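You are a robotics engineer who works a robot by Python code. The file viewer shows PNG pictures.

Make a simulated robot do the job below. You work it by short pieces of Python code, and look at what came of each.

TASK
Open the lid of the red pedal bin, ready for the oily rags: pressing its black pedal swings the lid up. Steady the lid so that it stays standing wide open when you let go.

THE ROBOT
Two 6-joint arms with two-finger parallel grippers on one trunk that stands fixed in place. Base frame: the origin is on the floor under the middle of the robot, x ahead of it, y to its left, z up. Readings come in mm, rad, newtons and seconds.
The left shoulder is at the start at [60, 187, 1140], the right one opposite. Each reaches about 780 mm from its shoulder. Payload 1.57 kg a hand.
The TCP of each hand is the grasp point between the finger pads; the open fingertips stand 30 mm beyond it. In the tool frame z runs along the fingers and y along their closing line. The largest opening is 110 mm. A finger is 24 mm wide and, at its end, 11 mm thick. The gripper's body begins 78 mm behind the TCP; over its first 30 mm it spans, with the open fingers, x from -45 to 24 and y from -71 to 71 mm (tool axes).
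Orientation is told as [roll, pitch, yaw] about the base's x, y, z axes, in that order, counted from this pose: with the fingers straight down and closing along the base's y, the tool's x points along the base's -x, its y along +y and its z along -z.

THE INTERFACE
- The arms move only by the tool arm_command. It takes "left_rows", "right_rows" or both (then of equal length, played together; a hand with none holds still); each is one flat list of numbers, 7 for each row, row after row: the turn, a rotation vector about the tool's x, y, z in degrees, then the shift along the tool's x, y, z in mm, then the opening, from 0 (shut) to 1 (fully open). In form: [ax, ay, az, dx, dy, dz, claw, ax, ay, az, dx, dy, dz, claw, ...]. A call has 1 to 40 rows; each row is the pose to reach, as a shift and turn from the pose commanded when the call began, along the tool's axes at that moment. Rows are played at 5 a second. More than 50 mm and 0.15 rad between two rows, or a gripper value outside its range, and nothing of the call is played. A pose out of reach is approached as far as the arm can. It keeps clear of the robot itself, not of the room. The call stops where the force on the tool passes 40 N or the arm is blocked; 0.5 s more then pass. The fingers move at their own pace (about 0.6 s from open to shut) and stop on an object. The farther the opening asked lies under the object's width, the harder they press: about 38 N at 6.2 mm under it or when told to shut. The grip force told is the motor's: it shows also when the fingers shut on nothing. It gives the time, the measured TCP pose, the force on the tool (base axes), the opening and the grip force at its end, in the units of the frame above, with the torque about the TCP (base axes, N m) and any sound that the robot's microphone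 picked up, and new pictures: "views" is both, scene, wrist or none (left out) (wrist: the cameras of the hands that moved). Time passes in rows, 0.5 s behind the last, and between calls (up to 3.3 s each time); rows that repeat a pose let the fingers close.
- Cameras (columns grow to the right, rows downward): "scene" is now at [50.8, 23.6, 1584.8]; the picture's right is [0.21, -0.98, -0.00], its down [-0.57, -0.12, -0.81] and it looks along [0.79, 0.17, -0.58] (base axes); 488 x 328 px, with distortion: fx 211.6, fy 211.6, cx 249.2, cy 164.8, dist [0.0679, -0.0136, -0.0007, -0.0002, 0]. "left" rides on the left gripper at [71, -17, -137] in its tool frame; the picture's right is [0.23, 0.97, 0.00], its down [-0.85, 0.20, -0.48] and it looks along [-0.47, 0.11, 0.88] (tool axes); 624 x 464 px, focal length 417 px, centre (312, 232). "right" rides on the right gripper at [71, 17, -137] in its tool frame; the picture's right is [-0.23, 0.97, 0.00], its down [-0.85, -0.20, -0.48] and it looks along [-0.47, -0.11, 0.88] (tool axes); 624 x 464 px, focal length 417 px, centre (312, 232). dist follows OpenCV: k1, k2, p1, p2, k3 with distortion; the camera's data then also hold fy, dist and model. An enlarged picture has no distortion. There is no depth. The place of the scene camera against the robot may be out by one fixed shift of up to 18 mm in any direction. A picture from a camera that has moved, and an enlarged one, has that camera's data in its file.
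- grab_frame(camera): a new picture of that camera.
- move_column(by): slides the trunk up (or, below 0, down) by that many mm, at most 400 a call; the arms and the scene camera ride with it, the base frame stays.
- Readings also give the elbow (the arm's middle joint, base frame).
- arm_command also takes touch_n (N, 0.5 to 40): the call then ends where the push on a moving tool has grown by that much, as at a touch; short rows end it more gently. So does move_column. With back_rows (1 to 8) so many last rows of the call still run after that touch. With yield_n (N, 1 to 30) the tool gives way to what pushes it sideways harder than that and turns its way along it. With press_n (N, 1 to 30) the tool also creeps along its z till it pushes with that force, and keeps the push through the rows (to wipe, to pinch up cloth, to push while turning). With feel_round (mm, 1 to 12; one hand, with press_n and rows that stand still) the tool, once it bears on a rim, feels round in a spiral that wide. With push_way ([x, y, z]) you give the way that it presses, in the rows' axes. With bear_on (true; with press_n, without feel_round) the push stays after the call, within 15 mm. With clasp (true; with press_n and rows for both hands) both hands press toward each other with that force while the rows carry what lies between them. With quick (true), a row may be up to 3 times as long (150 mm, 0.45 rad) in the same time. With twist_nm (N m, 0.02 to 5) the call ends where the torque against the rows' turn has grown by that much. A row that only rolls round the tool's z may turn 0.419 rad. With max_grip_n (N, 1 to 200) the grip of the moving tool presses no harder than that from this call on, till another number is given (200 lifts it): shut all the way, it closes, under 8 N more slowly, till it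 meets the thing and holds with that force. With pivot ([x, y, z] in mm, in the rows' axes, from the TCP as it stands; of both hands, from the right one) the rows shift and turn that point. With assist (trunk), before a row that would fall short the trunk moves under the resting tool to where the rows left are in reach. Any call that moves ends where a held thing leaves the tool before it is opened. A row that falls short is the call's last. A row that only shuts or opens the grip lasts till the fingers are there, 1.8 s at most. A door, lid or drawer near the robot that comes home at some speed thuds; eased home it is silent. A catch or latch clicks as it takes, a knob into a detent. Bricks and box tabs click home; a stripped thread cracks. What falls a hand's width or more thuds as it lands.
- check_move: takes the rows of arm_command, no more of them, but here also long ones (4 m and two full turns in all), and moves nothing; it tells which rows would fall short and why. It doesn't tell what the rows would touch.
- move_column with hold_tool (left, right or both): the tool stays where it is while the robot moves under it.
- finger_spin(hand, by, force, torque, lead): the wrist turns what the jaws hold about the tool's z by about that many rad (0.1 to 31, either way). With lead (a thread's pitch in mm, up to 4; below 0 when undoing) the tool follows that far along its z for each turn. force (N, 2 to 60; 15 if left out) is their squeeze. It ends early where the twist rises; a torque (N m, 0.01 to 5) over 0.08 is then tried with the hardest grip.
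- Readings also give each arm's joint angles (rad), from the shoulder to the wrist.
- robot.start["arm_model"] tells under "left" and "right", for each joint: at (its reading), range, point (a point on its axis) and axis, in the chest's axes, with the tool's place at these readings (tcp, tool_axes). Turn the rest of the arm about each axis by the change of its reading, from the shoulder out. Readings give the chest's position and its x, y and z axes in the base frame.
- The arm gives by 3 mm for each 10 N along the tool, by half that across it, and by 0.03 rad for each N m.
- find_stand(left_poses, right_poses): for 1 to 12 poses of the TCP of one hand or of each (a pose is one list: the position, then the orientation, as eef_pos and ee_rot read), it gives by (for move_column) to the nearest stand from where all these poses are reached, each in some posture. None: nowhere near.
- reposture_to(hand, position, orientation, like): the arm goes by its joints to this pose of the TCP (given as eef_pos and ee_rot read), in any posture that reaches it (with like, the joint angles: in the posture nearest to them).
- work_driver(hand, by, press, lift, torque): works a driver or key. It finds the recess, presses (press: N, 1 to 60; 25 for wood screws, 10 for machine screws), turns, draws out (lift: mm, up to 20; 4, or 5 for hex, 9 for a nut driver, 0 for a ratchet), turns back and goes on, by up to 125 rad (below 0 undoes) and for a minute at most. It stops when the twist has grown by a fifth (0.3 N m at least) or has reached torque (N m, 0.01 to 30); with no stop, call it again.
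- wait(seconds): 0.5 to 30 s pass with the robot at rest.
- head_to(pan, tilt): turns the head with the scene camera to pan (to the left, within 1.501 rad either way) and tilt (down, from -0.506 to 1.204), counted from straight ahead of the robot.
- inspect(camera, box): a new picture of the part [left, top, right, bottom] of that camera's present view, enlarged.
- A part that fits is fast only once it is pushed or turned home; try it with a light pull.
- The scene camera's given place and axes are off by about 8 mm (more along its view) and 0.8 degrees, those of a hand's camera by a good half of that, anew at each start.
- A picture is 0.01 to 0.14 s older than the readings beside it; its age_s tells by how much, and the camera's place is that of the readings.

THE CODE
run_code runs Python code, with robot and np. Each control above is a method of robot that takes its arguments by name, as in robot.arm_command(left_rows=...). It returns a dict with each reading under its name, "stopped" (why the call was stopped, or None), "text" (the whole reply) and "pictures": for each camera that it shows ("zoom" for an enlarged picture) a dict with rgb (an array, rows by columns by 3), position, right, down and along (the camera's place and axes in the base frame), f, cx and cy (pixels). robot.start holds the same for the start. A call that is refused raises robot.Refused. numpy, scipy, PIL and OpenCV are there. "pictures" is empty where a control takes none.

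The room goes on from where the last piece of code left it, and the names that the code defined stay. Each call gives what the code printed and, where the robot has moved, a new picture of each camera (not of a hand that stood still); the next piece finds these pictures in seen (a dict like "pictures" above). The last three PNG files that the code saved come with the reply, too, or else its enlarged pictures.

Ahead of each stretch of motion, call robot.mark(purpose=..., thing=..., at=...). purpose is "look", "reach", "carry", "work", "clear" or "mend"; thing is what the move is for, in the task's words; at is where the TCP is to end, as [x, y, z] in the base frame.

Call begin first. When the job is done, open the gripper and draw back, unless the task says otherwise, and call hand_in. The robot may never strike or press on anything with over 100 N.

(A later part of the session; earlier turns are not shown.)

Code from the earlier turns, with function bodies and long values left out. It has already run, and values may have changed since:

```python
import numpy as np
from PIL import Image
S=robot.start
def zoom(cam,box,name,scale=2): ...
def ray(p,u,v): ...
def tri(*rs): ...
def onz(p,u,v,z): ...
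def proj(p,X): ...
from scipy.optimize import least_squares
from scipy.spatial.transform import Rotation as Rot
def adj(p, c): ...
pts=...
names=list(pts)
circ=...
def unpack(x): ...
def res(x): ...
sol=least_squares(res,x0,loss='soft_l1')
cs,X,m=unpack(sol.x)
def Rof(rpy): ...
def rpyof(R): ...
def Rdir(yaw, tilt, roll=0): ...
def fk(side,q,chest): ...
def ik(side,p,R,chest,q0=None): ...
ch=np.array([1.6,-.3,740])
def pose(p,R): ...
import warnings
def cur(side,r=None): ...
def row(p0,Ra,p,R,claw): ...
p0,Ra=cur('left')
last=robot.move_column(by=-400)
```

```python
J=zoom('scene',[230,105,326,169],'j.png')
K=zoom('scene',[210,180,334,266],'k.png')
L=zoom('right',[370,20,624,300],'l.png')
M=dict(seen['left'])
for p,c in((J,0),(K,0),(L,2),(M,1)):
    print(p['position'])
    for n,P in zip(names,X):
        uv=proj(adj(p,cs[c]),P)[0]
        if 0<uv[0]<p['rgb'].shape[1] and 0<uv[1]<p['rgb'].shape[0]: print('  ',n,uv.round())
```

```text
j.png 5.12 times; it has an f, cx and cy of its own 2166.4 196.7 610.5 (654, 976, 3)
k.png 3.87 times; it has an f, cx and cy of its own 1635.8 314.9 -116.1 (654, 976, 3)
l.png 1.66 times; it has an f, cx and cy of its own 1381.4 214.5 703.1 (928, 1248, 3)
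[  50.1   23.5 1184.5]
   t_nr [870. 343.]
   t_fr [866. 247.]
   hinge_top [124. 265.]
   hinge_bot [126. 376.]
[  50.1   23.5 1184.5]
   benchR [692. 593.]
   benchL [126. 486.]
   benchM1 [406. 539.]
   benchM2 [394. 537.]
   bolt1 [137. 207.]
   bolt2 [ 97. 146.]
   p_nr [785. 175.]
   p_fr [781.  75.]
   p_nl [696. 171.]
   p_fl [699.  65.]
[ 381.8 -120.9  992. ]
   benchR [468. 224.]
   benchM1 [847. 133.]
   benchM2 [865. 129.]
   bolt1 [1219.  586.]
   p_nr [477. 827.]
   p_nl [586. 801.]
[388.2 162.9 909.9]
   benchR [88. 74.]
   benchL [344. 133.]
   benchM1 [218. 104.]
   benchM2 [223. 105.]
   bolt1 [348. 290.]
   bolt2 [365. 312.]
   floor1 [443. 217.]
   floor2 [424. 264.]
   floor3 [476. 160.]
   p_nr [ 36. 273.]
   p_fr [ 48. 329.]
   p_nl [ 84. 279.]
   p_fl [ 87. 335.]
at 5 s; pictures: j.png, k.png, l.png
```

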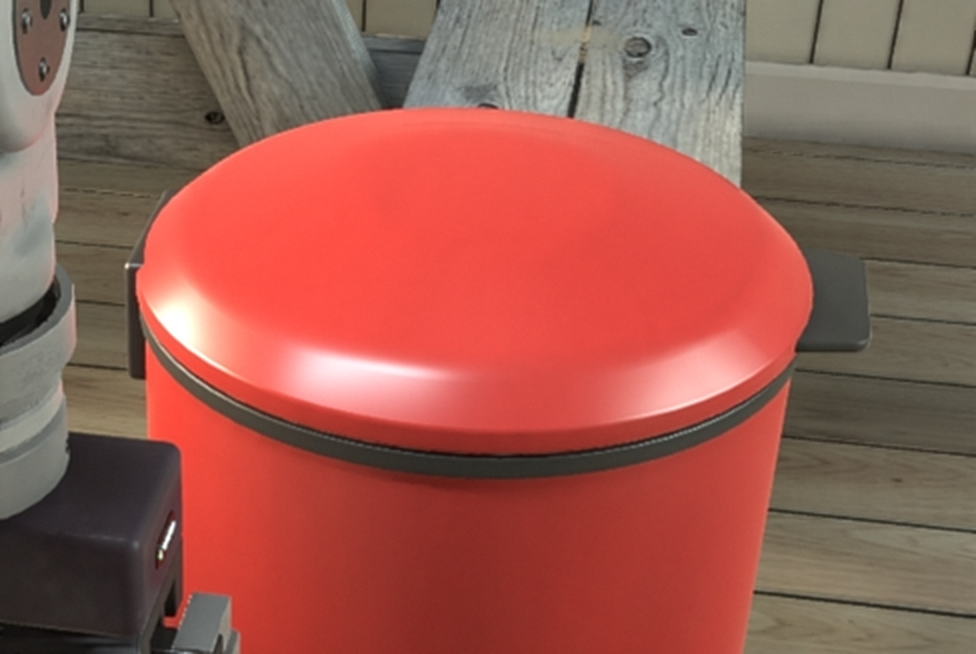

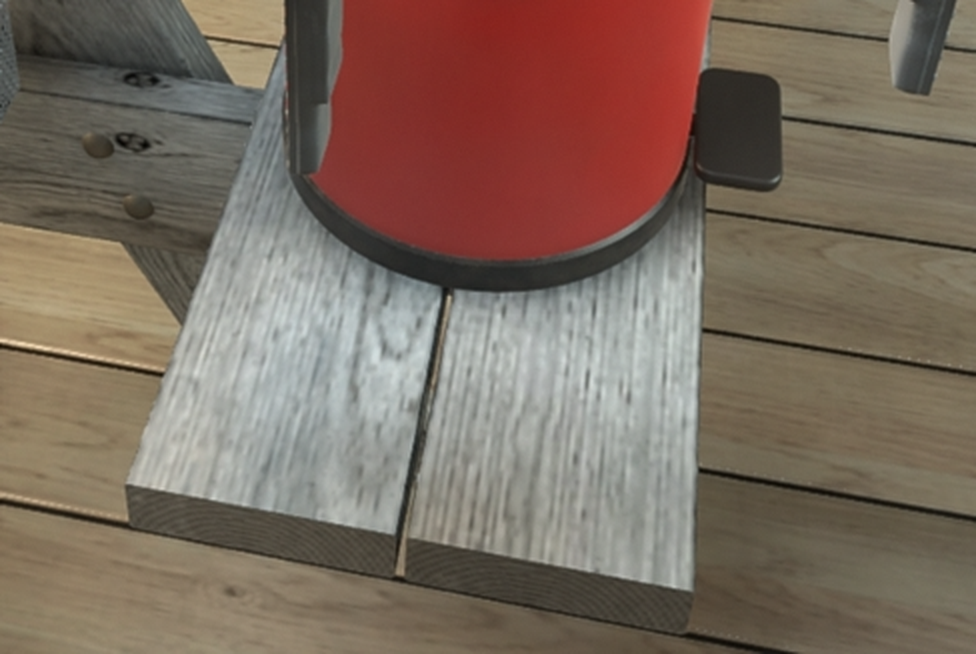

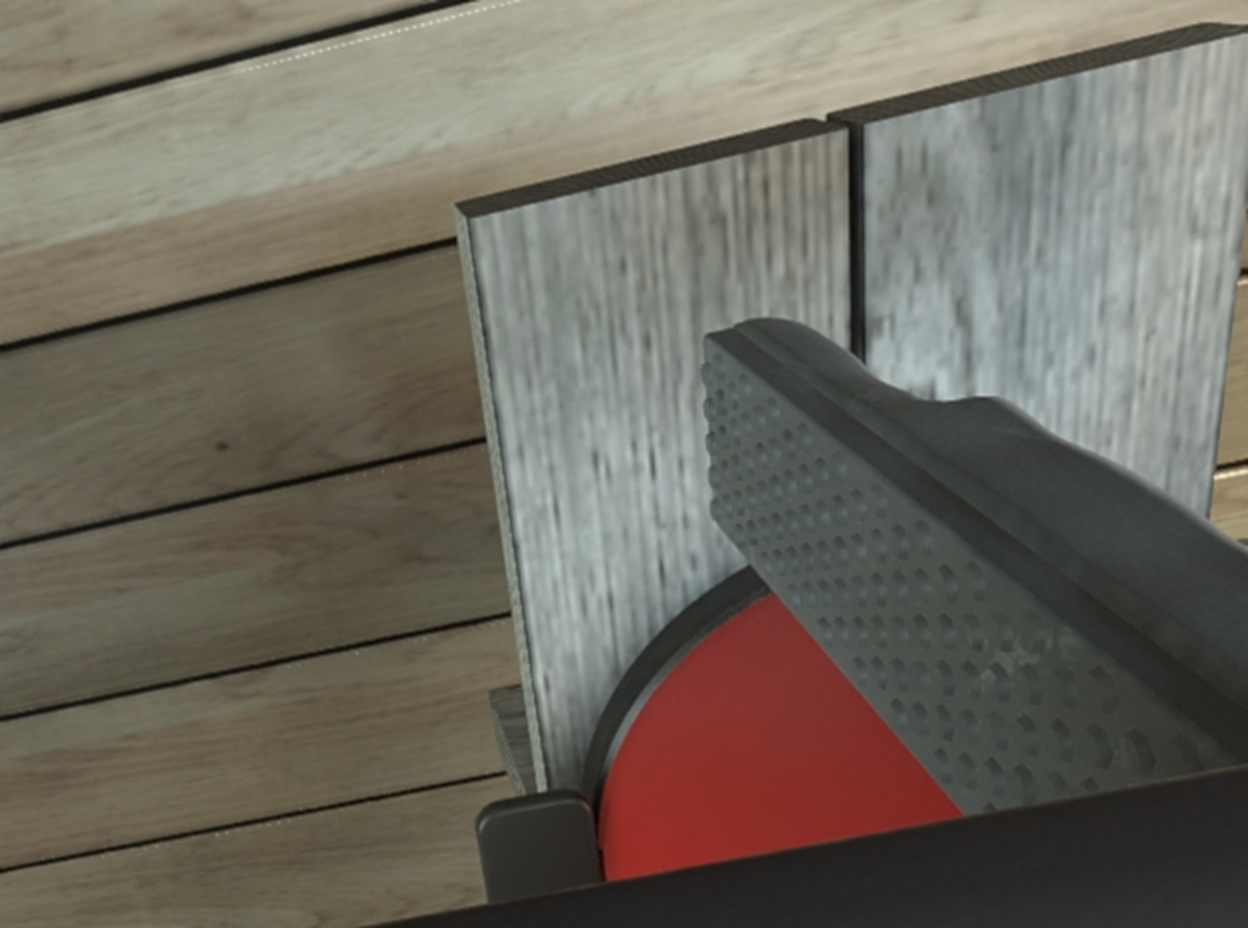

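```python
pts['benchR']+=[('s',K,692,591),('r',L,468,218),('l',M,90,72)]
pts['benchL']+=[('s',K,126,484),('l',M,346,131)]
pts['benchM1']+=[('s',K,407,538),('r',L,848,127)]
pts['benchM2']+=[('s',K,396,535),('r',L,863,123)]
pts['bolt1']+=[('s',K,138,207)];pts['bolt2']+=[('s',K,98,145)]
pts['p_nr']+=[('s',K,782,181),('r',L,476,815)]
pts['p_nl']+=[('s',K,695,167),('r',L,589,794)]
pts['p_fr']+=[('s',K,779,75)];pts['p_fl']+=[('s',K,700,65)]
pts['t_nr']+=[('s',J,872,343)];pts['t_fr']+=[('s',J,863,258)]
pts['hinge_top']+=[('s',J,126,265)];pts['hinge_bot']+=[('s',J,130,377)]
circ['band_low']+=[('s',J,[(170,373),(230,418),(320,455),(480,478),(620,468),(720,435),(780,392)])]
circ['base_bot']+=[('s',K,[(330,230),(400,273),(500,291),(600,271),(660,226)]),('r',L,[(740,571),(660,632),(610,708)])]
circ['base_top']+=[('s',K,[(350,217),(420,249),(500,259),(590,241),(660,197)]),('r',L,[(765,599),(690,648),(630,724)])]
sol=least_squares(res,sol.x,loss='soft_l1')
cs,X,m=unpack(sol.x)
print(sol.cost,len(sol.fun));print(np.round(cs,2).tolist())
sd=np.sqrt(np.diag(np.linalg.inv(sol.jac.T@sol.jac)));_,sX,sm=unpack(sd)
for n,P,s in zip(names,X,sX):print(n,P.round(1),s.round(1))
print(m,sm)
```

```text
33.69494708854083 233
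[[-3.52, 18.1, -0.68, -0.12, -0.3, 0.29], [-0.13, -0.13, -3.93, 0.65, -0.14, 0.11], [0.43, 0.42, 12.31, -0.05, -0.21, -0.2]]
benchR [494.1 -52.9 448.3] [3.4 2.3 5.5]
benchL [493.4 225.5 448.9] [3.5 2.5 5.5]
benchM1 [493.8  83.1 449. ] [3.4 2.4 5.5]
benchM2 [493.9  88.8 448.8] [3.4 2.4 5.5]
bolt1 [790.5 321.3 315.6] [4.4 3.4 6.1]
bolt2 [789.9 345.7 371.7] [4.4 3.4 6. ]
tabC [495.3 375.7 754.8] [3.8 3.2 6.8]
tabN [542.2 404.9 754.8] [4.1 3.6 7.1]
floor1 [744.3 572.6   0. ] [4.2 3.9 2. ]
floor2 [883.6 575.4   0.1] [4.3 4.5 2. ]
floor3 [593.2 592.3   0.3] [4.3 3.6 2. ]
p_nr [724.  -89.8 496.2] [4.8 2.8 6.9]
p_fr [820.7 -90.9 489.8] [5.6 3.3 7.5]
p_nl [725.7 -42.4 494. ] [5.  2.9 7.2]
p_fl [821.2 -43.  488.9] [5.4 3.2 7.3]
t_nr [740.8 -61.5 801.1] [4.3 2.9 5.6]
t_fr [809.7 -61.  800.2] [4.6 3.1 5.7]
hinge_top [743.2 206.5 803.5] [4.6 3.  5.8]
hinge_bot [741.3 206.2 756.9] [4.6 3.  6. ]
[772.93  83.17 120.94 473.33 122.62 448.97 121.53 783.74] [3.73 2.87 0.91 5.38 1.04 5.45 1.06 5.09]
at 5 s; pictures: none, as the robot has not moved
```

```python
def path(side,p1,R1,c0,c1,n,via=None,start=None):
    p0,Ra=start or cur(side);p1=np.array(p1,float);rv=Rot.from_matrix(Ra.T@R1).as_rotvec()
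    via=(p0+p1)/2 if via is None else np.array(via,float)
    rows=[];ps=[]
    for i in range(1,n+1):
        t=i/n;s=t*t*(3-2*t)
        p=(1-s)**2*p0+2*s*(1-s)*via+s*s*p1;R=Ra@Rot.from_rotvec(rv*s).as_matrix()
        rows+=row(p0,Ra,p,R,c0+(c1-c0)*min(1,t*2));ps.append((p,R))
    return rows,ps
RR=Rdir(24,37);tipR=np.array([770,-69,535.]);pR=tipR-30*RR[:,2]
rr,pr=path('right',pR,RR,1,0,17,via=[660,-135,700])
RL=Rdir(0,22);pL=np.array([585,182,930.])
rl,pl=path('left',pL,RL,1,1,17)
body=np.array([[x,y,z] for x in(-50,30) for y in(-90,90) for z in(-78,-140)]+[[x,y,30] for x in(-12,12) for y in (-11,11)]+[[95,y,-130] for y in(-10,45)])
q=last['right_joint angles'];ql=last['left_joint angles']
for (p,R),(p2,R2) in zip(pr,pl):
    W=body@R.T+p;q,e=ik('right',p,R,ch,q);ql,e2=ik('left',p2,R2,ch,ql)
    print(p.round(),round((np.hypot(W[:,0]-773,W[:,1]-83)-123).min()),q,round(e,1),ql,round(e2,1))
print(robot.check_move(left_rows=rl,right_rows=rr)['text'])
```

```text
[ 458. -138.  854.] 174 [-0.12  0.59  0.    0.54 -0.    2.    0.12] 0.0 [-0.02  0.42  0.    1.17 -0.    1.55  0.02] 0.0
[ 470. -138.  845.] 166 [-0.12  0.58  0.    0.59  0.    1.93  0.11] 0.0 [-0.02  0.4   0.    1.18 -0.    1.52  0.02] 0.0
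[ 487. -138.  831.] 154 [-0.11  0.58  0.    0.66  0.01  1.82  0.08] 0.0 [-0.02  0.37  0.    1.2  -0.    1.48  0.02] 0.0
[ 509. -136.  813.] 140 [-0.11  0.59  0.    0.73  0.02  1.69  0.05] 0.0 [-0.02  0.34  0.    1.22 -0.    1.42  0.02] 0.0
[ 535. -135.  792.] 124 [-0.1   0.6   0.    0.81  0.03  1.54  0.02] 0.0 [-0.02  0.3   0.    1.25 -0.01  1.34  0.02] 0.0
[ 562. -132.  768.] 108 [-0.09  0.62  0.    0.88  0.05  1.37 -0.03] 0.0 [-0.02  0.26  0.    1.29 -0.01  1.25  0.02] 0.0
[ 590. -129.  743.] 91 [-0.08  0.66  0.    0.95  0.07  1.2  -0.08] 0.0 [-0.02  0.21  0.    1.34 -0.01  1.15  0.02] 0.0
[ 617. -124.  716.] 76 [-0.07  0.7   0.    1.    0.11  1.03 -0.14] 0.0 [-0.02  0.17  0.    1.39 -0.01  1.04  0.02] 0.0
[ 643. -119.  689.] 62 [-0.07  0.76  0.    1.04  0.16  0.86 -0.22] 0.0 [-0.02  0.13  0.    1.44 -0.02  0.93  0.03] 0.0
[ 667. -113.  663.] 50 [-0.06  0.82  0.    1.06  0.23  0.7  -0.32] 0.0 [-0.02  0.1   0.    1.49 -0.02  0.8   0.03] 0.0
[ 688. -107.  638.] 39 [-0.06  0.89  0.    1.07  0.34  0.57 -0.45] 0.0 [-0.02  0.08  0.    1.54 -0.02  0.68  0.03] 0.0
[ 706. -100.  615.] 29 [-0.06  0.97  0.    1.05  0.48  0.46 -0.62] 0.0 [-0.02  0.06  0.    1.58 -0.03  0.57  0.03] 0.0
[721. -93. 594.] 21 [-0.06  1.05  0.    1.02  0.67  0.38 -0.83] 0.0 [-0.02  0.05  0.    1.61 -0.03  0.46  0.04] 0.0
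[733. -88. 577.] 15 [-0.06  1.12  0.    0.98  0.86  0.34 -1.05] 0.0 [-0.02  0.05  0.    1.64 -0.04  0.37  0.05] 0.0
[741. -83. 564.] 11 [-0.06  1.18  0.    0.94  1.03  0.32 -1.23] 0.0 [-0.02  0.05  0.    1.66 -0.05  0.3   0.06] 0.0
[746. -80. 556.] 8 [-0.06  1.22  0.    0.91  1.14  0.31 -1.34] 0.0 [-0.02  0.05  0.    1.67 -0.06  0.26  0.06] 0.0
[748. -79. 553.] 7 [-0.06  1.24  0.    0.89  1.18  0.31 -1.38] 0.0 [-0.02  0.05  0.    1.67 -0.06  0.24  0.07] 0.0
every row is in reach
at 5 s; pictures: scene
```

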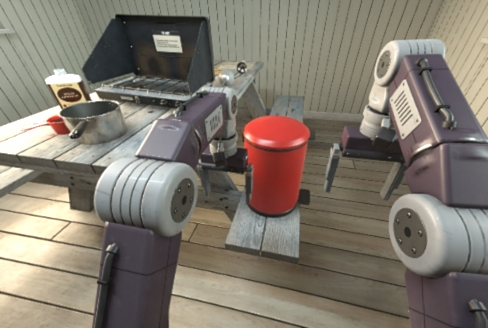

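```python
RR=Rdir(28,37);tipR=np.array([768,-71,535.]);pR=tipR-30*RR[:,2]
rr,pr=path('right',pR,RR,1,0,17,via=[660,-138,700])
p0,Ra=cur('right')
c=robot.check_move(left_rows=rl+rl[-7:],right_rows=rr+row(p0,Ra,pR-[0,0,80],RR,0))['text'];print(c)
W=body@RR.T+pR;print((np.hypot(W[:,0]-773,W[:,1]-83)-123).min())
if c.startswith('every'):
    robot.mark(purpose='reach',thing='black pedal',at=[float(v) for v in pR])
    last=robot.arm_command(left_rows=rl,right_rows=rr)
    print(last['text'])
```

```text
every row is in reach
16.853880265267634
clock: 10.1
left_eef_pos: [585.6, 182.7, 930.6]
left_ee_rot: [-0.002, -1.186, -0.003]
left_contact_force: [0.2, -0.3, -0.2]
left_ft_torque: [-0.03, 0.03, 0.01]
left_grip_width: 110.1
left_grip_force: 0.0
left_joint angles: [-0.012, 0.042, 0.0, 1.669, -0.038, 0.244, 0.042]
left_elbow: [103.5, 184.0, 1022.1]
right_eef_pos: [747.8, -82.9, 551.2]
right_ee_rot: [-0.002, -0.925, 0.491]
right_contact_force: [0.0, -0.3, 0.1]
right_ft_torque: [0.02, 0.0, -0.01]
right_grip_width: 0.0
right_grip_force: 28.9
right_joint angles: [-0.028, 1.251, 0.0, 0.85, 1.159, 0.398, -1.421]
right_elbow: [341.1, -177.5, 797.2]
left joints allow a turn about the tool's z of: [3.142, -2.967]
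right joints allow a turn about the tool's z of: [4.363, -1.571]
trunk travel left (down, up): [-268.0, 722.0]
chest position: [0.6, 0.4, 740.5]
chest axes: [[1.0, 0.0, -0.0017], [0.0, 1.0, -0.0001], [0.0017, 0.0001, 1.0]]
head pan, tilt: [0.213, 0.621]
at 10 s; pictures: scene, right, left
```

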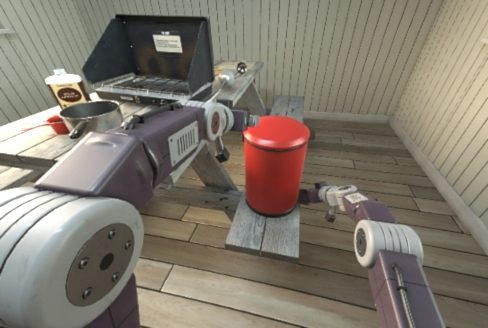

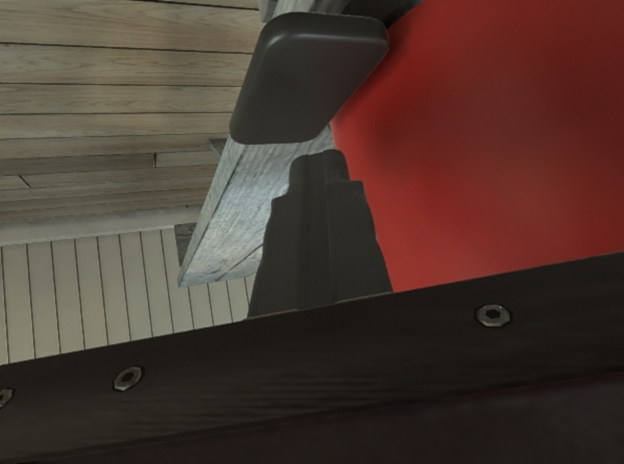

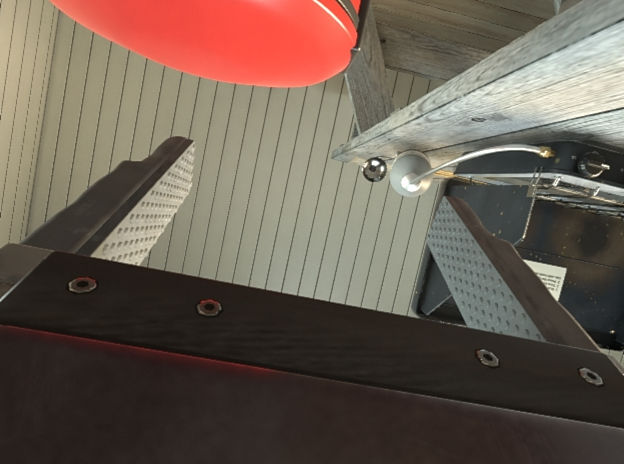

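```python
from PIL import ImageDraw
N=dict(seen['right'])
def overlay(p,polys,name,scale=2,rot=False):
    im=Image.fromarray(p['rgb']).resize((p['rgb'].shape[1]*scale,p['rgb'].shape[0]*scale),Image.LANCZOS);d=ImageDraw.Draw(im)
    for P,col in polys:
        uv=(proj(p,np.array(P,float))+.5)*scale
        d.line([tuple(a) for a in uv],fill=col,width=1)
    if rot: im=im.rotate(180)
    im.save(name)
XX=dict(zip(names,X))
ped=[XX[k] for k in('p_nr','p_fr','p_fl','p_nl','p_nr')]
p,R=cur('right')
tipq=np.array([[12,-11,30],[12,11,30],[-12,11,30],[-12,-11,30],[12,-11,30]])@R.T+p
print(tipq)
t2=tipq-[0,0,tipq[0,2]-493]
overlay(N,[(ped,'lime'),(tipq,'yellow'),(t2,'cyan')],'n.png')
for z in(485,493,500):print(z,[onz(N,u,v,z).round() for u,v in[(270,33),(228,143),(317,141),(391,42)]])
O=zoom('scene',[270,165,360,225],'o.png')
```

```text
[[767.76 -84.77 523.57]
 [757.42 -65.35 523.55]
 [770.15 -58.54 542.72]
 [780.5  -77.96 542.74]
 [767.76 -84.77 523.57]]
485 [array([727., -91., 485.]), array([821., -91., 485.]), array([822., -37., 485.]), array([728., -42., 485.])]
493 [array([716., -95., 493.]), array([802., -95., 493.]), array([803., -46., 493.]), array([717., -50., 493.])]
500 [array([707., -99., 500.]), array([785., -99., 500.]), array([787., -54., 500.]), array([708., -58., 500.])]
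o.png 5.49 times; it has an f, cx and cy of its own 2325.2 -224.1 -2.3 (654, 976, 3)
at 10 s; pictures: n.png, o.png
```

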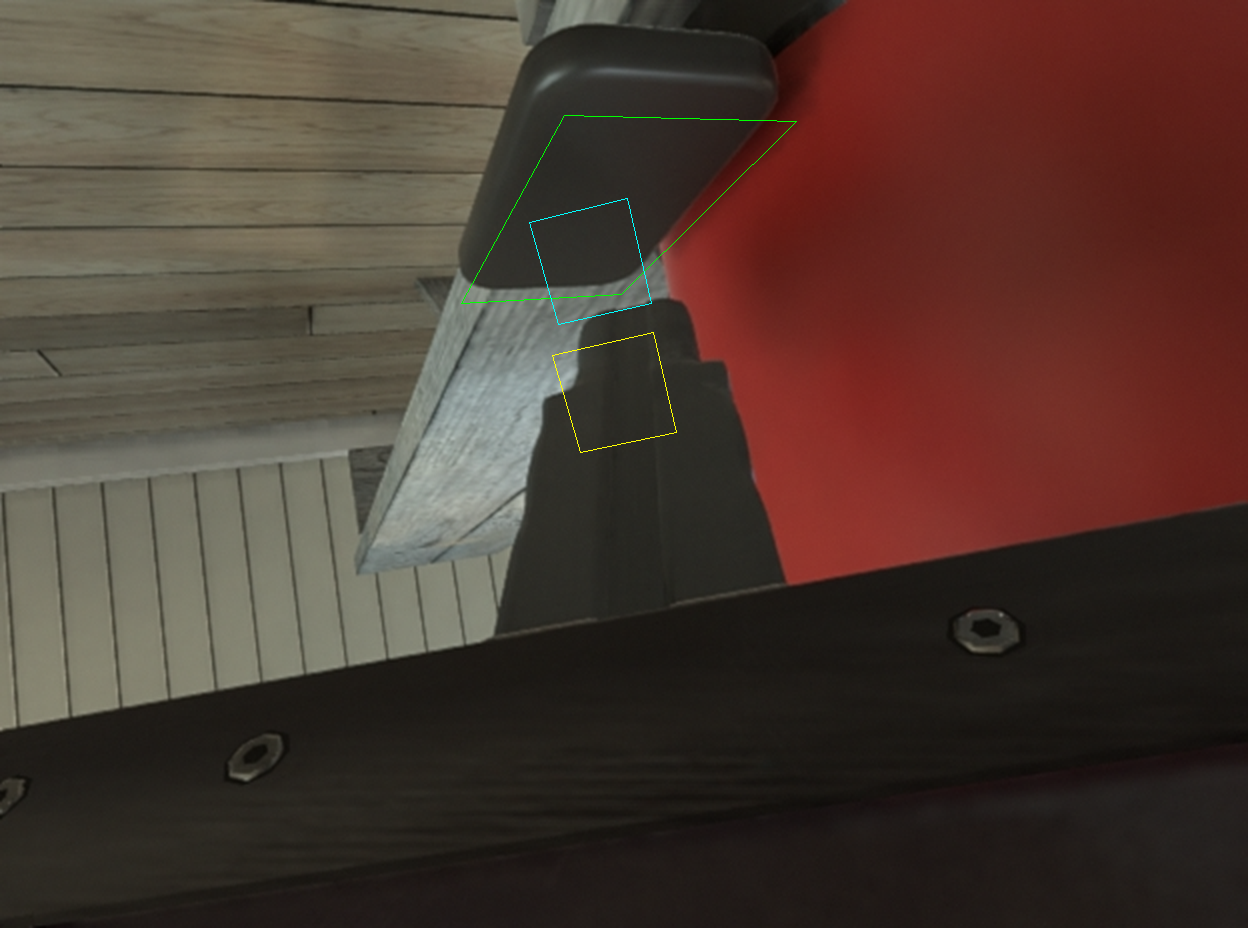

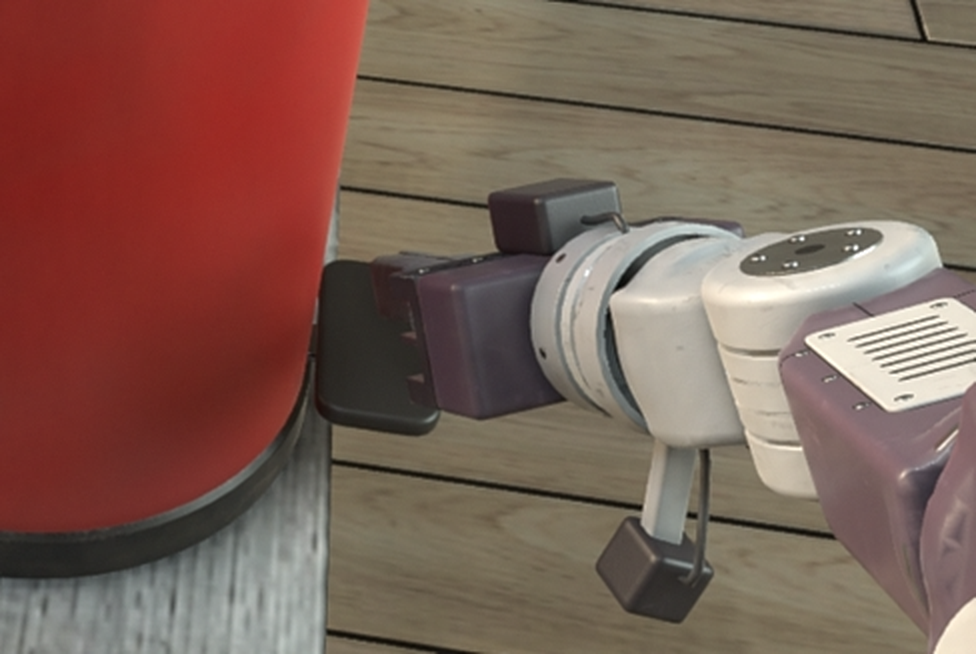

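```python
def lin(side,offs,claw,R1=None):
    p0,Ra=cur(side);rows=[]
    for o in offs: rows+=row(p0,Ra,p0+np.array(o,float),Ra,claw)
    return rows
zs=[5,10,15,20,25,28.5,31.5,34,36,38,40,42,44]
offs=[[0,-3*min(1,z/20),-z] for z in zs]
robot.mark(purpose='work',thing='black pedal',at=[float(v) for v in cur('right')[0]+offs[-1]])
last=robot.arm_command(right_rows=lin('right',offs,0),touch_n=24)
print(last['text'])
Image.fromarray(robot.grab_frame(camera='left')['pictures']['left']['rgb']).save('lf.png')
```

```text
clock: 13.2
left_eef_pos: [584.5, 183.9, 930.7]
left_ee_rot: [-0.002, -1.188, -0.003]
left_contact_force: [0.1, 0.0, -0.2]
left_ft_torque: [0.0, 0.03, 0.01]
left_grip_width: 110.1
left_grip_force: 0.0
left_joint angles: [-0.012, 0.045, 0.0, 1.669, -0.037, 0.241, 0.04]
left_elbow: [106.1, 189.8, 1022.0]
right_eef_pos: [750.5, -83.4, 518.3]
right_ee_rot: [-0.01, -0.941, 0.498]
right_contact_force: [0.5, -0.7, 14.4]
right_ft_torque: [0.12, -0.19, -0.02]
right_grip_width: 0.0
right_grip_force: 29.7
right_joint angles: [-0.024, 1.356, 0.0, 0.785, 1.286, 0.384, -1.557]
right_elbow: [346.4, -179.6, 766.5]
right joints allow a turn about the tool's z of: [4.538, -1.396]
trunk travel left (down, up): [-268.0, 722.0]
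chest position: [0.1, 0.4, 739.6]
chest axes: [[1.0, 0.0, 0.0005], [0.0, 1.0, -0.0003], [-0.0005, 0.0003, 1.0]]
head pan, tilt: [0.213, 0.621]
at 13 s; pictures: scene, right, lf.png
```

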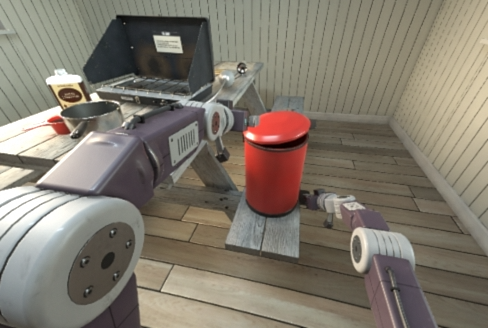

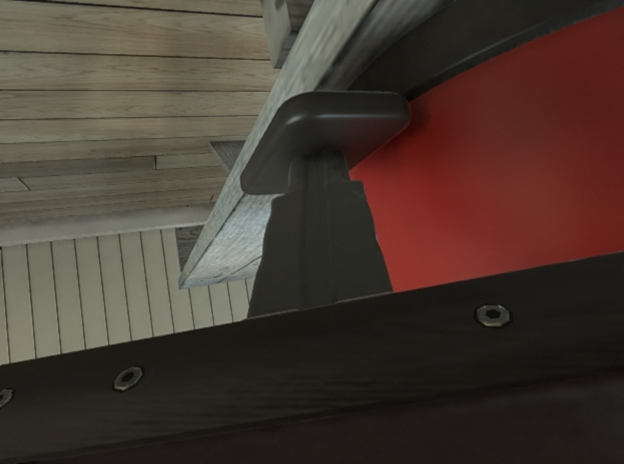

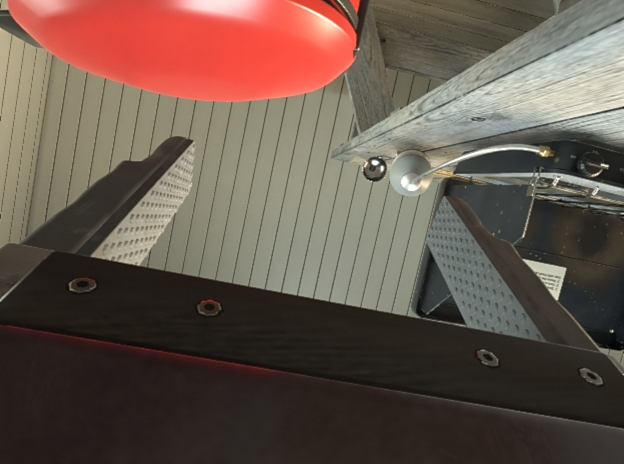

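```python
P1=zoom('scene',[225,90,335,164],'p1.png')
P2=zoom('right',[220,50,440,215],'p2.png',1)
HY,HZ=203.,796.
def lidpts(P,a):
    P=np.array(P,float)-[0,HY,HZ];return P@Rot.from_euler('x',-a,degrees=True).as_matrix().T+[0,HY,HZ]
th=np.linspace(0,2*np.pi,60)
def ring(r,z): return np.c_[773+r*np.cos(th),83.2+r*np.sin(th),z+0*th]
for a in(0,5,10,15): print(a,proj(adj(P1,cs[0]),lidpts([XX['t_nr'],XX['t_fr']],a)).round().tolist())
```

```text
p1.png 4.47 times; it has an f, cx and cy of its own 1891.8 217.1 662.1 (654, 976, 3)
p2.png 2.81 times; it has an f, cx and cy of its own 1172.0 261.4 511.79999999999995 (464, 624, 3)
0 [[806.0, 431.0], [799.0, 356.0]]
5 [[812.0, 379.0], [805.0, 307.0]]
10 [[813.0, 325.0], [806.0, 256.0]]
15 [[809.0, 270.0], [802.0, 203.0]]
at 13 s; pictures: p1.png, p2.png
```

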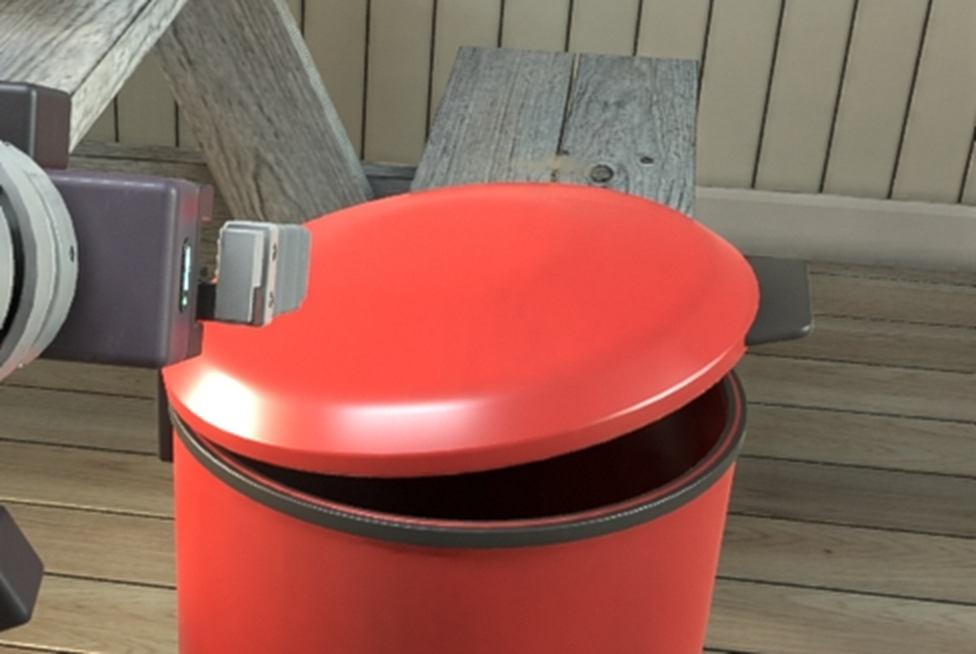

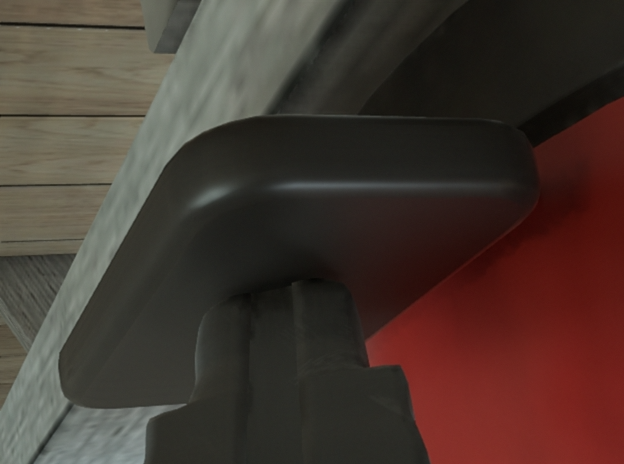

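```python
def linR(Rc,offs,claw):
    rows=[]
    for o in offs: rows+=row(np.zeros(3),Rc,np.array(o,float),Rc,claw)
    return rows
offs=[[0,0,-1.0*i] for i in range(1,14)]
robot.mark(purpose='work',thing='black pedal',at=[749,-85,498])
last=robot.arm_command(right_rows=linR(RR,offs,0),touch_n=8)
print(last['text'])
LF=robot.grab_frame(camera='left')['pictures']['left'];Image.fromarray(LF['rgb']).save('lf.png')
P1=zoom('scene',[190,55,350,162],'p1.png')
for a in range(20,110,10): print(a,proj(adj(P1,cs[0]),lidpts([XX['t_nr'],XX['t_fr']],a)).round().tolist())
```

```text
clock: 16.4
left_eef_pos: [585.0, 183.8, 930.7]
left_ee_rot: [-0.001, -1.188, -0.003]
left_contact_force: [0.5, -0.2, 0.1]
left_ft_torque: [0.0, 0.01, -0.01]
left_grip_width: 110.1
left_grip_force: 0.0
left_joint angles: [-0.012, 0.045, 0.0, 1.669, -0.037, 0.243, 0.038]
left_elbow: [106.1, 189.8, 1022.0]
right_eef_pos: [750.9, -83.5, 503.8]
right_ee_rot: [-0.009, -0.938, 0.494]
right_contact_force: [0.5, -0.5, 10.3]
right_ft_torque: [0.11, -0.17, -0.03]
right_grip_width: 0.0
right_grip_force: 29.0
right_joint angles: [-0.024, 1.403, 0.0, 0.737, 1.274, 0.382, -1.543]
right_elbow: [346.4, -177.2, 753.2]
right joints allow a turn about the tool's z of: [4.538, -1.396]
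trunk travel left (down, up): [-268.0, 722.0]
chest position: [0.5, 0.3, 739.5]
chest axes: [[1.0, 0.0, -0.0001], [0.0, 1.0, -0.0002], [0.0001, 0.0002, 1.0]]
head pan, tilt: [0.213, 0.621]
heard: click
p1.png 3.08 times; it has an f, cx and cy of its own 1304.8 363.5 668.5 (654, 976, 3)
20 [[765.0, 359.0], [761.0, 315.0]]
30 [[739.0, 281.0], [737.0, 242.0]]
40 [[696.0, 206.0], [698.0, 172.0]]
50 [[638.0, 138.0], [644.0, 108.0]]
60 [[566.0, 80.0], [578.0, 55.0]]
70 [[484.0, 37.0], [503.0, 14.0]]
80 [[395.0, 9.0], [421.0, -11.0]]
90 [[305.0, -0.0], [338.0, -20.0]]
100 [[218.0, 8.0], [257.0, -13.0]]
at 17 s; pictures: scene, right, lf.png, p1.png
```

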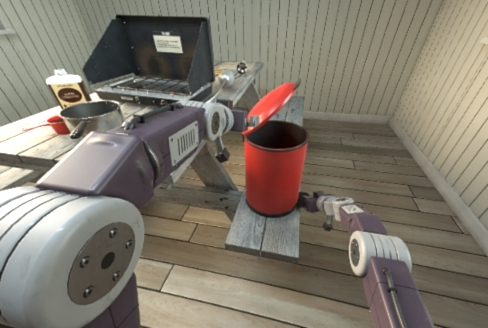

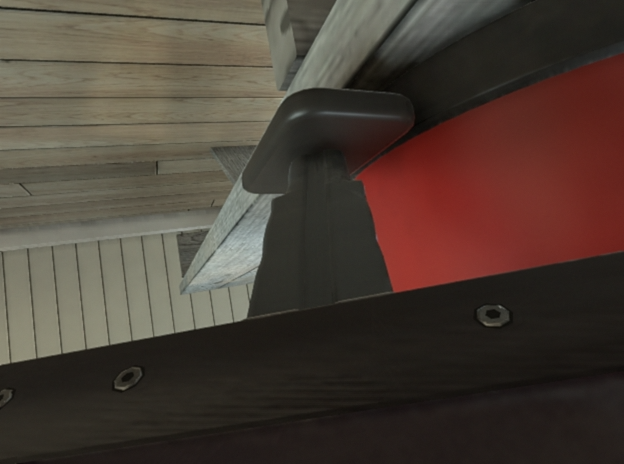

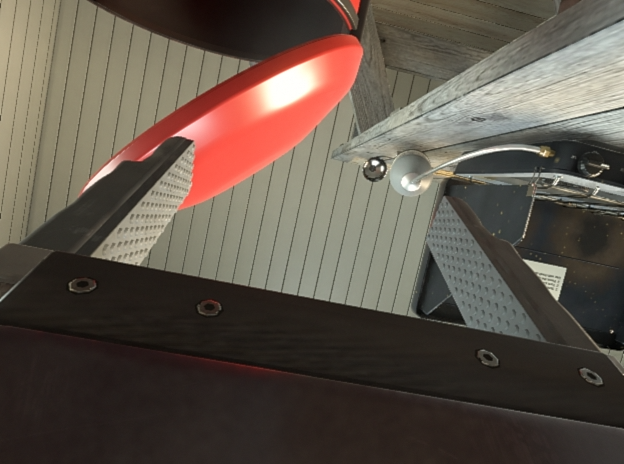

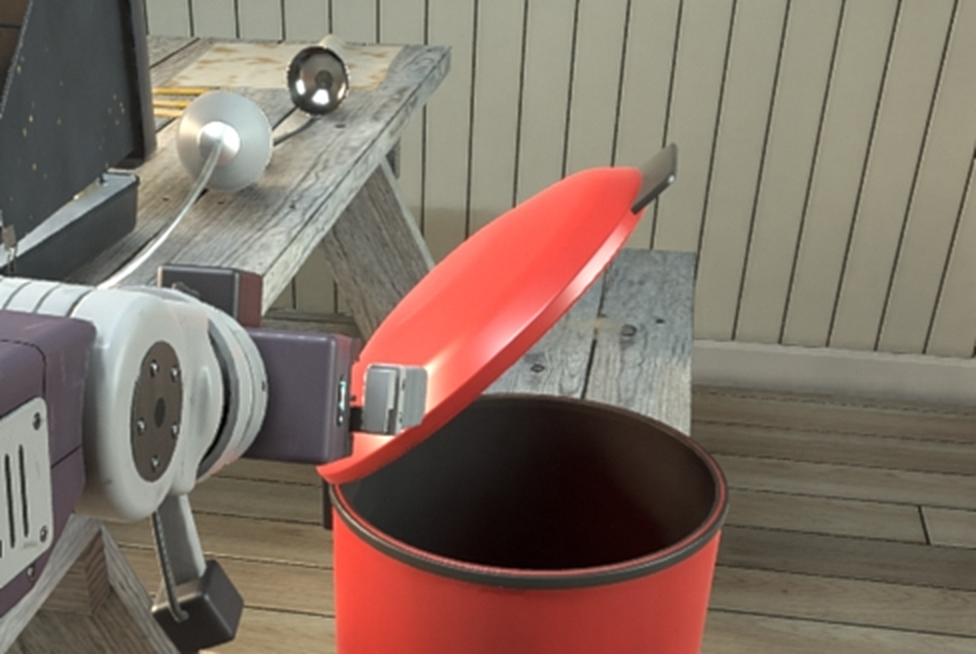

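```python
offs=[[0,0,-1.0*i] for i in range(1,17)]
robot.mark(purpose='work',thing='black pedal',at=[750,-84,488])
last=robot.arm_command(right_rows=linR(RR,offs,0),touch_n=4)
print(last['text'])
LF=robot.grab_frame(camera='left')['pictures']['left'];Image.fromarray(LF['rgb']).save('lf.png')
P1=zoom('scene',[180,45,355,162],'p1.png')
for a in range(40,115,5): print(a,proj(adj(P1,cs[0]),lidpts([XX['t_nr'],XX['t_fr']],a)).round().tolist())
```

```text
clock: 19.3
left_eef_pos: [585.5, 183.0, 929.9]
left_ee_rot: [-0.001, -1.186, -0.003]
left_contact_force: [0.7, 0.1, 0.2]
left_ft_torque: [-0.01, 0.0, -0.01]
left_grip_width: 110.1
left_grip_force: 0.1
left_joint angles: [-0.012, 0.044, 0.0, 1.669, -0.037, 0.244, 0.038]
left_elbow: [106.1, 189.8, 1022.0]
right_eef_pos: [749.5, -83.7, 493.6]
right_ee_rot: [-0.004, -0.931, 0.491]
right_contact_force: [1.1, -0.2, 2.9]
right_ft_torque: [0.04, -0.08, -0.05]
right_grip_width: 0.0
right_grip_force: 29.4
right_joint angles: [-0.024, 1.422, 0.0, 0.728, 1.286, 0.382, -1.557]
right_elbow: [346.0, -179.4, 749.1]
right joints allow a turn about the tool's z of: [4.538, -1.396]
trunk travel left (down, up): [-268.0, 722.0]
chest position: [2.1, 0.1, 740.1]
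chest axes: [[1.0, 0.0, -0.0016], [0.0, 1.0, -0.0001], [0.0016, 0.0001, 1.0]]
head pan, tilt: [0.213, 0.621]
stopped in row 11 (right hand): the force on the tool changed by as much as was asked; the commanded pose now lies on the row's line, as far along as the tool got
p1.png 2.82 times; it has an f, cx and cy of its own 1194.6 388.3 666.7 (654, 976, 3)
40 [[693.0, 242.0], [694.0, 211.0]]
45 [[668.0, 210.0], [671.0, 181.0]]
50 [[640.0, 180.0], [645.0, 152.0]]
55 [[608.0, 152.0], [616.0, 126.0]]
60 [[573.0, 127.0], [585.0, 103.0]]
65 [[537.0, 105.0], [551.0, 83.0]]
70 [[498.0, 86.0], [515.0, 66.0]]
75 [[458.0, 72.0], [478.0, 52.0]]
80 [[417.0, 61.0], [441.0, 42.0]]
85 [[375.0, 55.0], [402.0, 36.0]]
90 [[334.0, 52.0], [364.0, 34.0]]
95 [[293.0, 54.0], [327.0, 36.0]]
100 [[254.0, 60.0], [290.0, 41.0]]
105 [[217.0, 70.0], [255.0, 50.0]]
110 [[181.0, 83.0], [222.0, 62.0]]
at 19 s; pictures: scene, right, lf.png, p1.png
```

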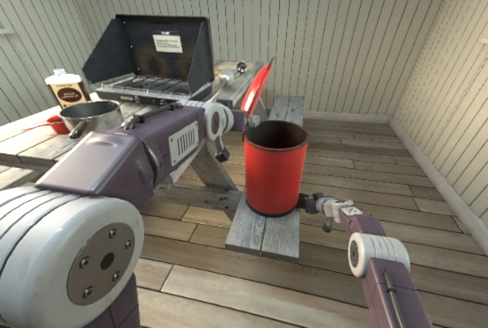

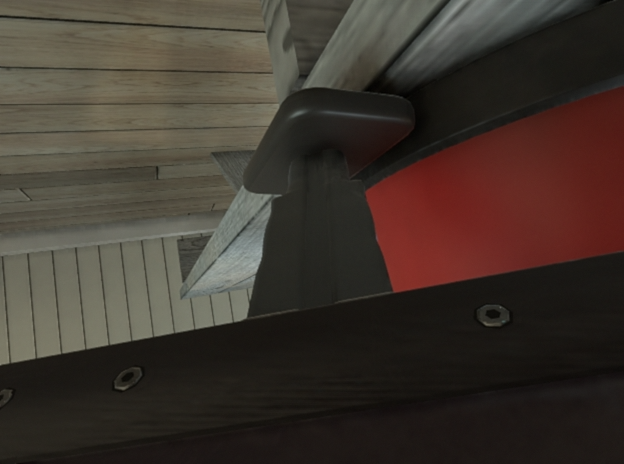

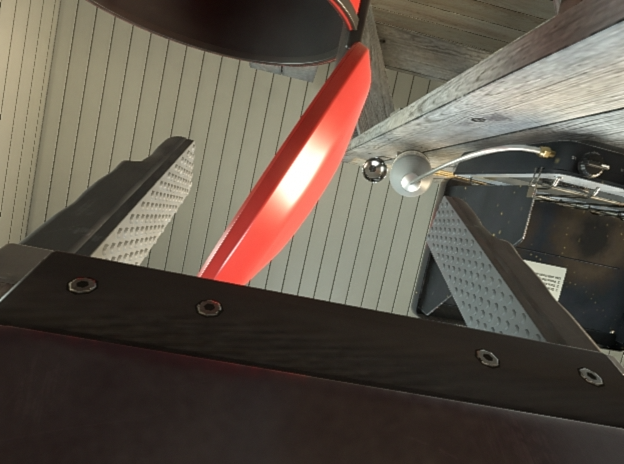

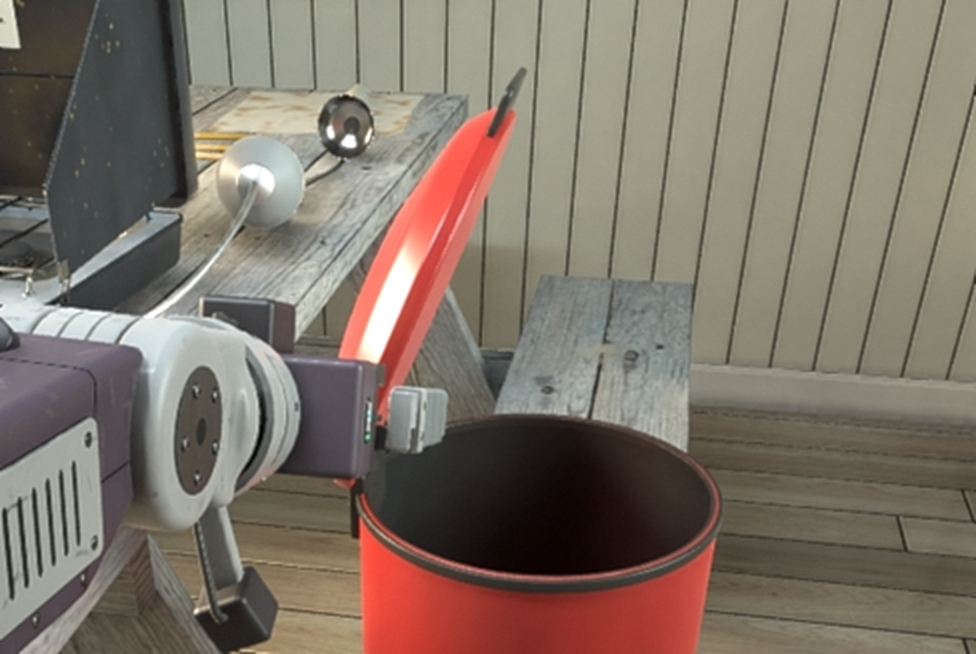

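```python
def lidpolys(a):
    return [(lidpts(ring(123,794),a),'lime'),(lidpts(ring(123,802),a),'cyan'),(lidpts(ring(103,817),a),'yellow'),(lidpts(ring(50,826),a),'white'),(ring(121.5,791),'magenta')]
def fingerpolys(side,w):
    p,R=cur(side);o=[]
    for s in(-1,1): o.append((np.array([[12,s*w/2,-40],[12,s*w/2,30],[-12,s*w/2,30],[-12,s*w/2,-40]])@R.T+p,'blue'))
    return o
overlay(LF,lidpolys(68.5)+fingerpolys('left',110),'ov1.png')
overlay(adj(P1,cs[0]),lidpolys(68.5)+fingerpolys('left',110),'ov2.png',1)
```

```text
at 19 s; pictures: ov1.png, ov2.png
```

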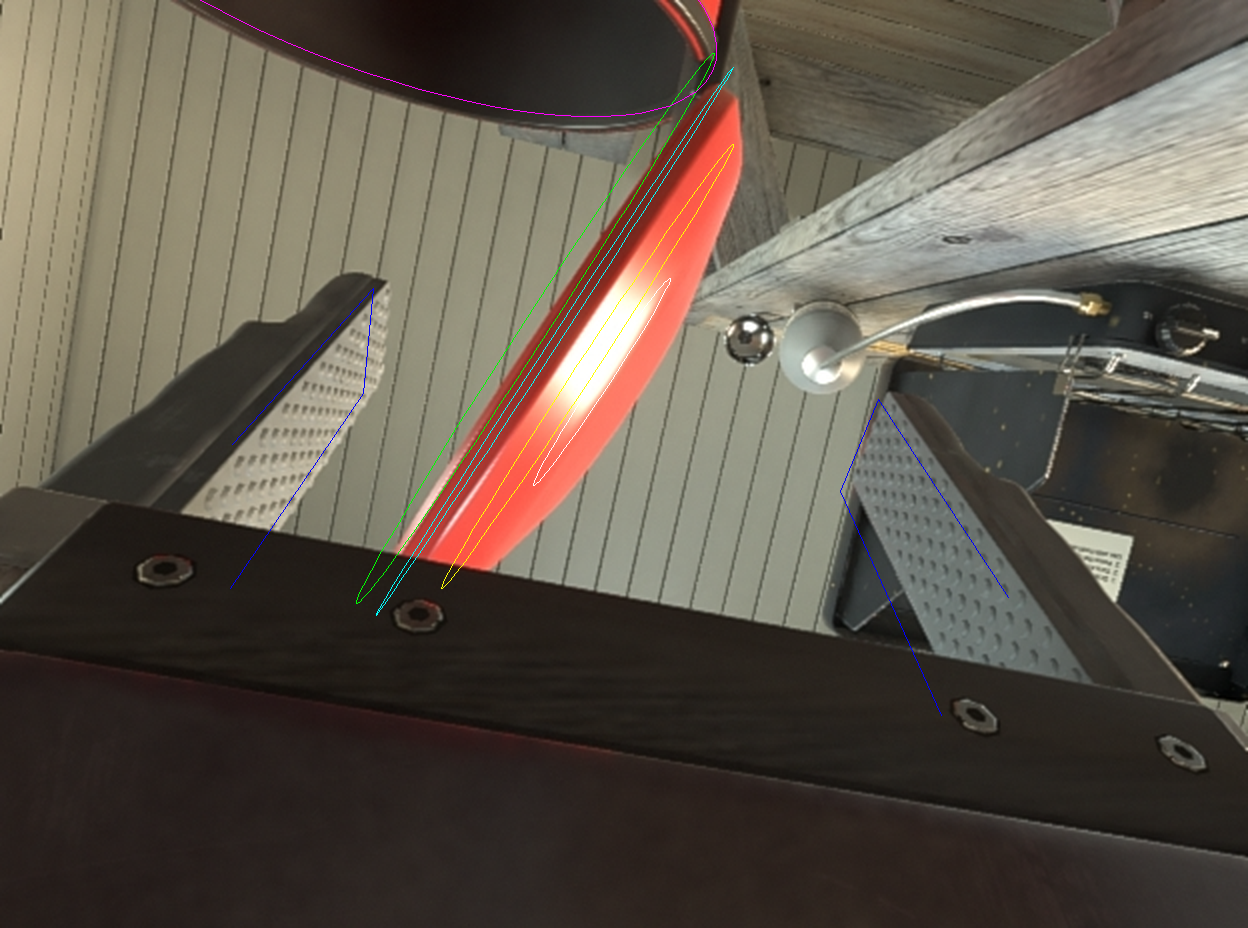

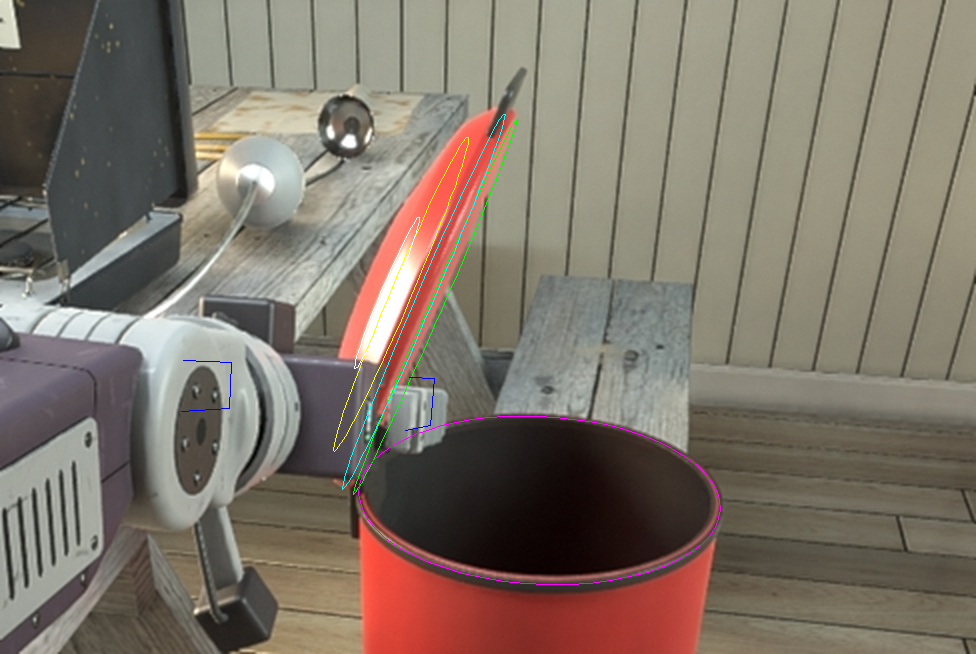

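```python
n=11
pL2=np.array([662,194,932.])
rl,_=path('left',pL2,RL,1,1,n,start=(pL,RL))
rr=linR(RR,[[0,0,-1.0*i] for i in range(1,n+1)],0)
c=robot.check_move(left_rows=rl,right_rows=rr)['text'];print(c)
if c.startswith('every'):
    robot.mark(purpose='reach',thing='lid of the red pedal bin',at=[float(v) for v in pL2])
    last=robot.arm_command(left_rows=rl,right_rows=rr)
    print(last['text'])
    P1=zoom('scene',[180,45,355,162],'p1.png')
```

```text
every row is in reach
clock: 22.6
left_eef_pos: [664.2, 196.1, 931.1]
left_ee_rot: [-0.001, -1.188, -0.004]
left_contact_force: [-0.7, 0.6, -0.3]
left_ft_torque: [0.01, 0.01, -0.04]
left_grip_width: 110.1
left_grip_force: 0.0
left_joint angles: [0.023, 0.342, 0.0, 1.265, 0.07, 0.349, -0.075]
left_elbow: [186.8, 191.1, 999.4]
right_eef_pos: [749.8, -84.8, 492.6]
right_ee_rot: [-0.007, -0.949, 0.494]
right_contact_force: [-0.3, -2.4, 20.1]
right_ft_torque: [0.16, -0.28, 0.01]
right_grip_width: 0.0
right_grip_force: 30.1
right_joint angles: [-0.021, 1.438, 0.0, 0.717, 1.344, 0.384, -1.614]
right_elbow: [347.8, -183.2, 742.6]
left joints allow a turn about the tool's z of: [2.967, -3.142]
right joints allow a turn about the tool's z of: [4.538, -1.396]
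trunk travel left (down, up): [-268.0, 722.0]
chest position: [-0.4, 0.4, 739.5]
chest axes: [[1.0, 0.0, 0.0013], [0.0, 1.0, -0.0003], [-0.0013, 0.0003, 1.0]]
head pan, tilt: [0.213, 0.621]
p1.png 2.82 times; it has an f, cx and cy of its own 1194.6 388.3 666.7 (654, 976, 3)
at 23 s; pictures: scene, left, p1.png
```

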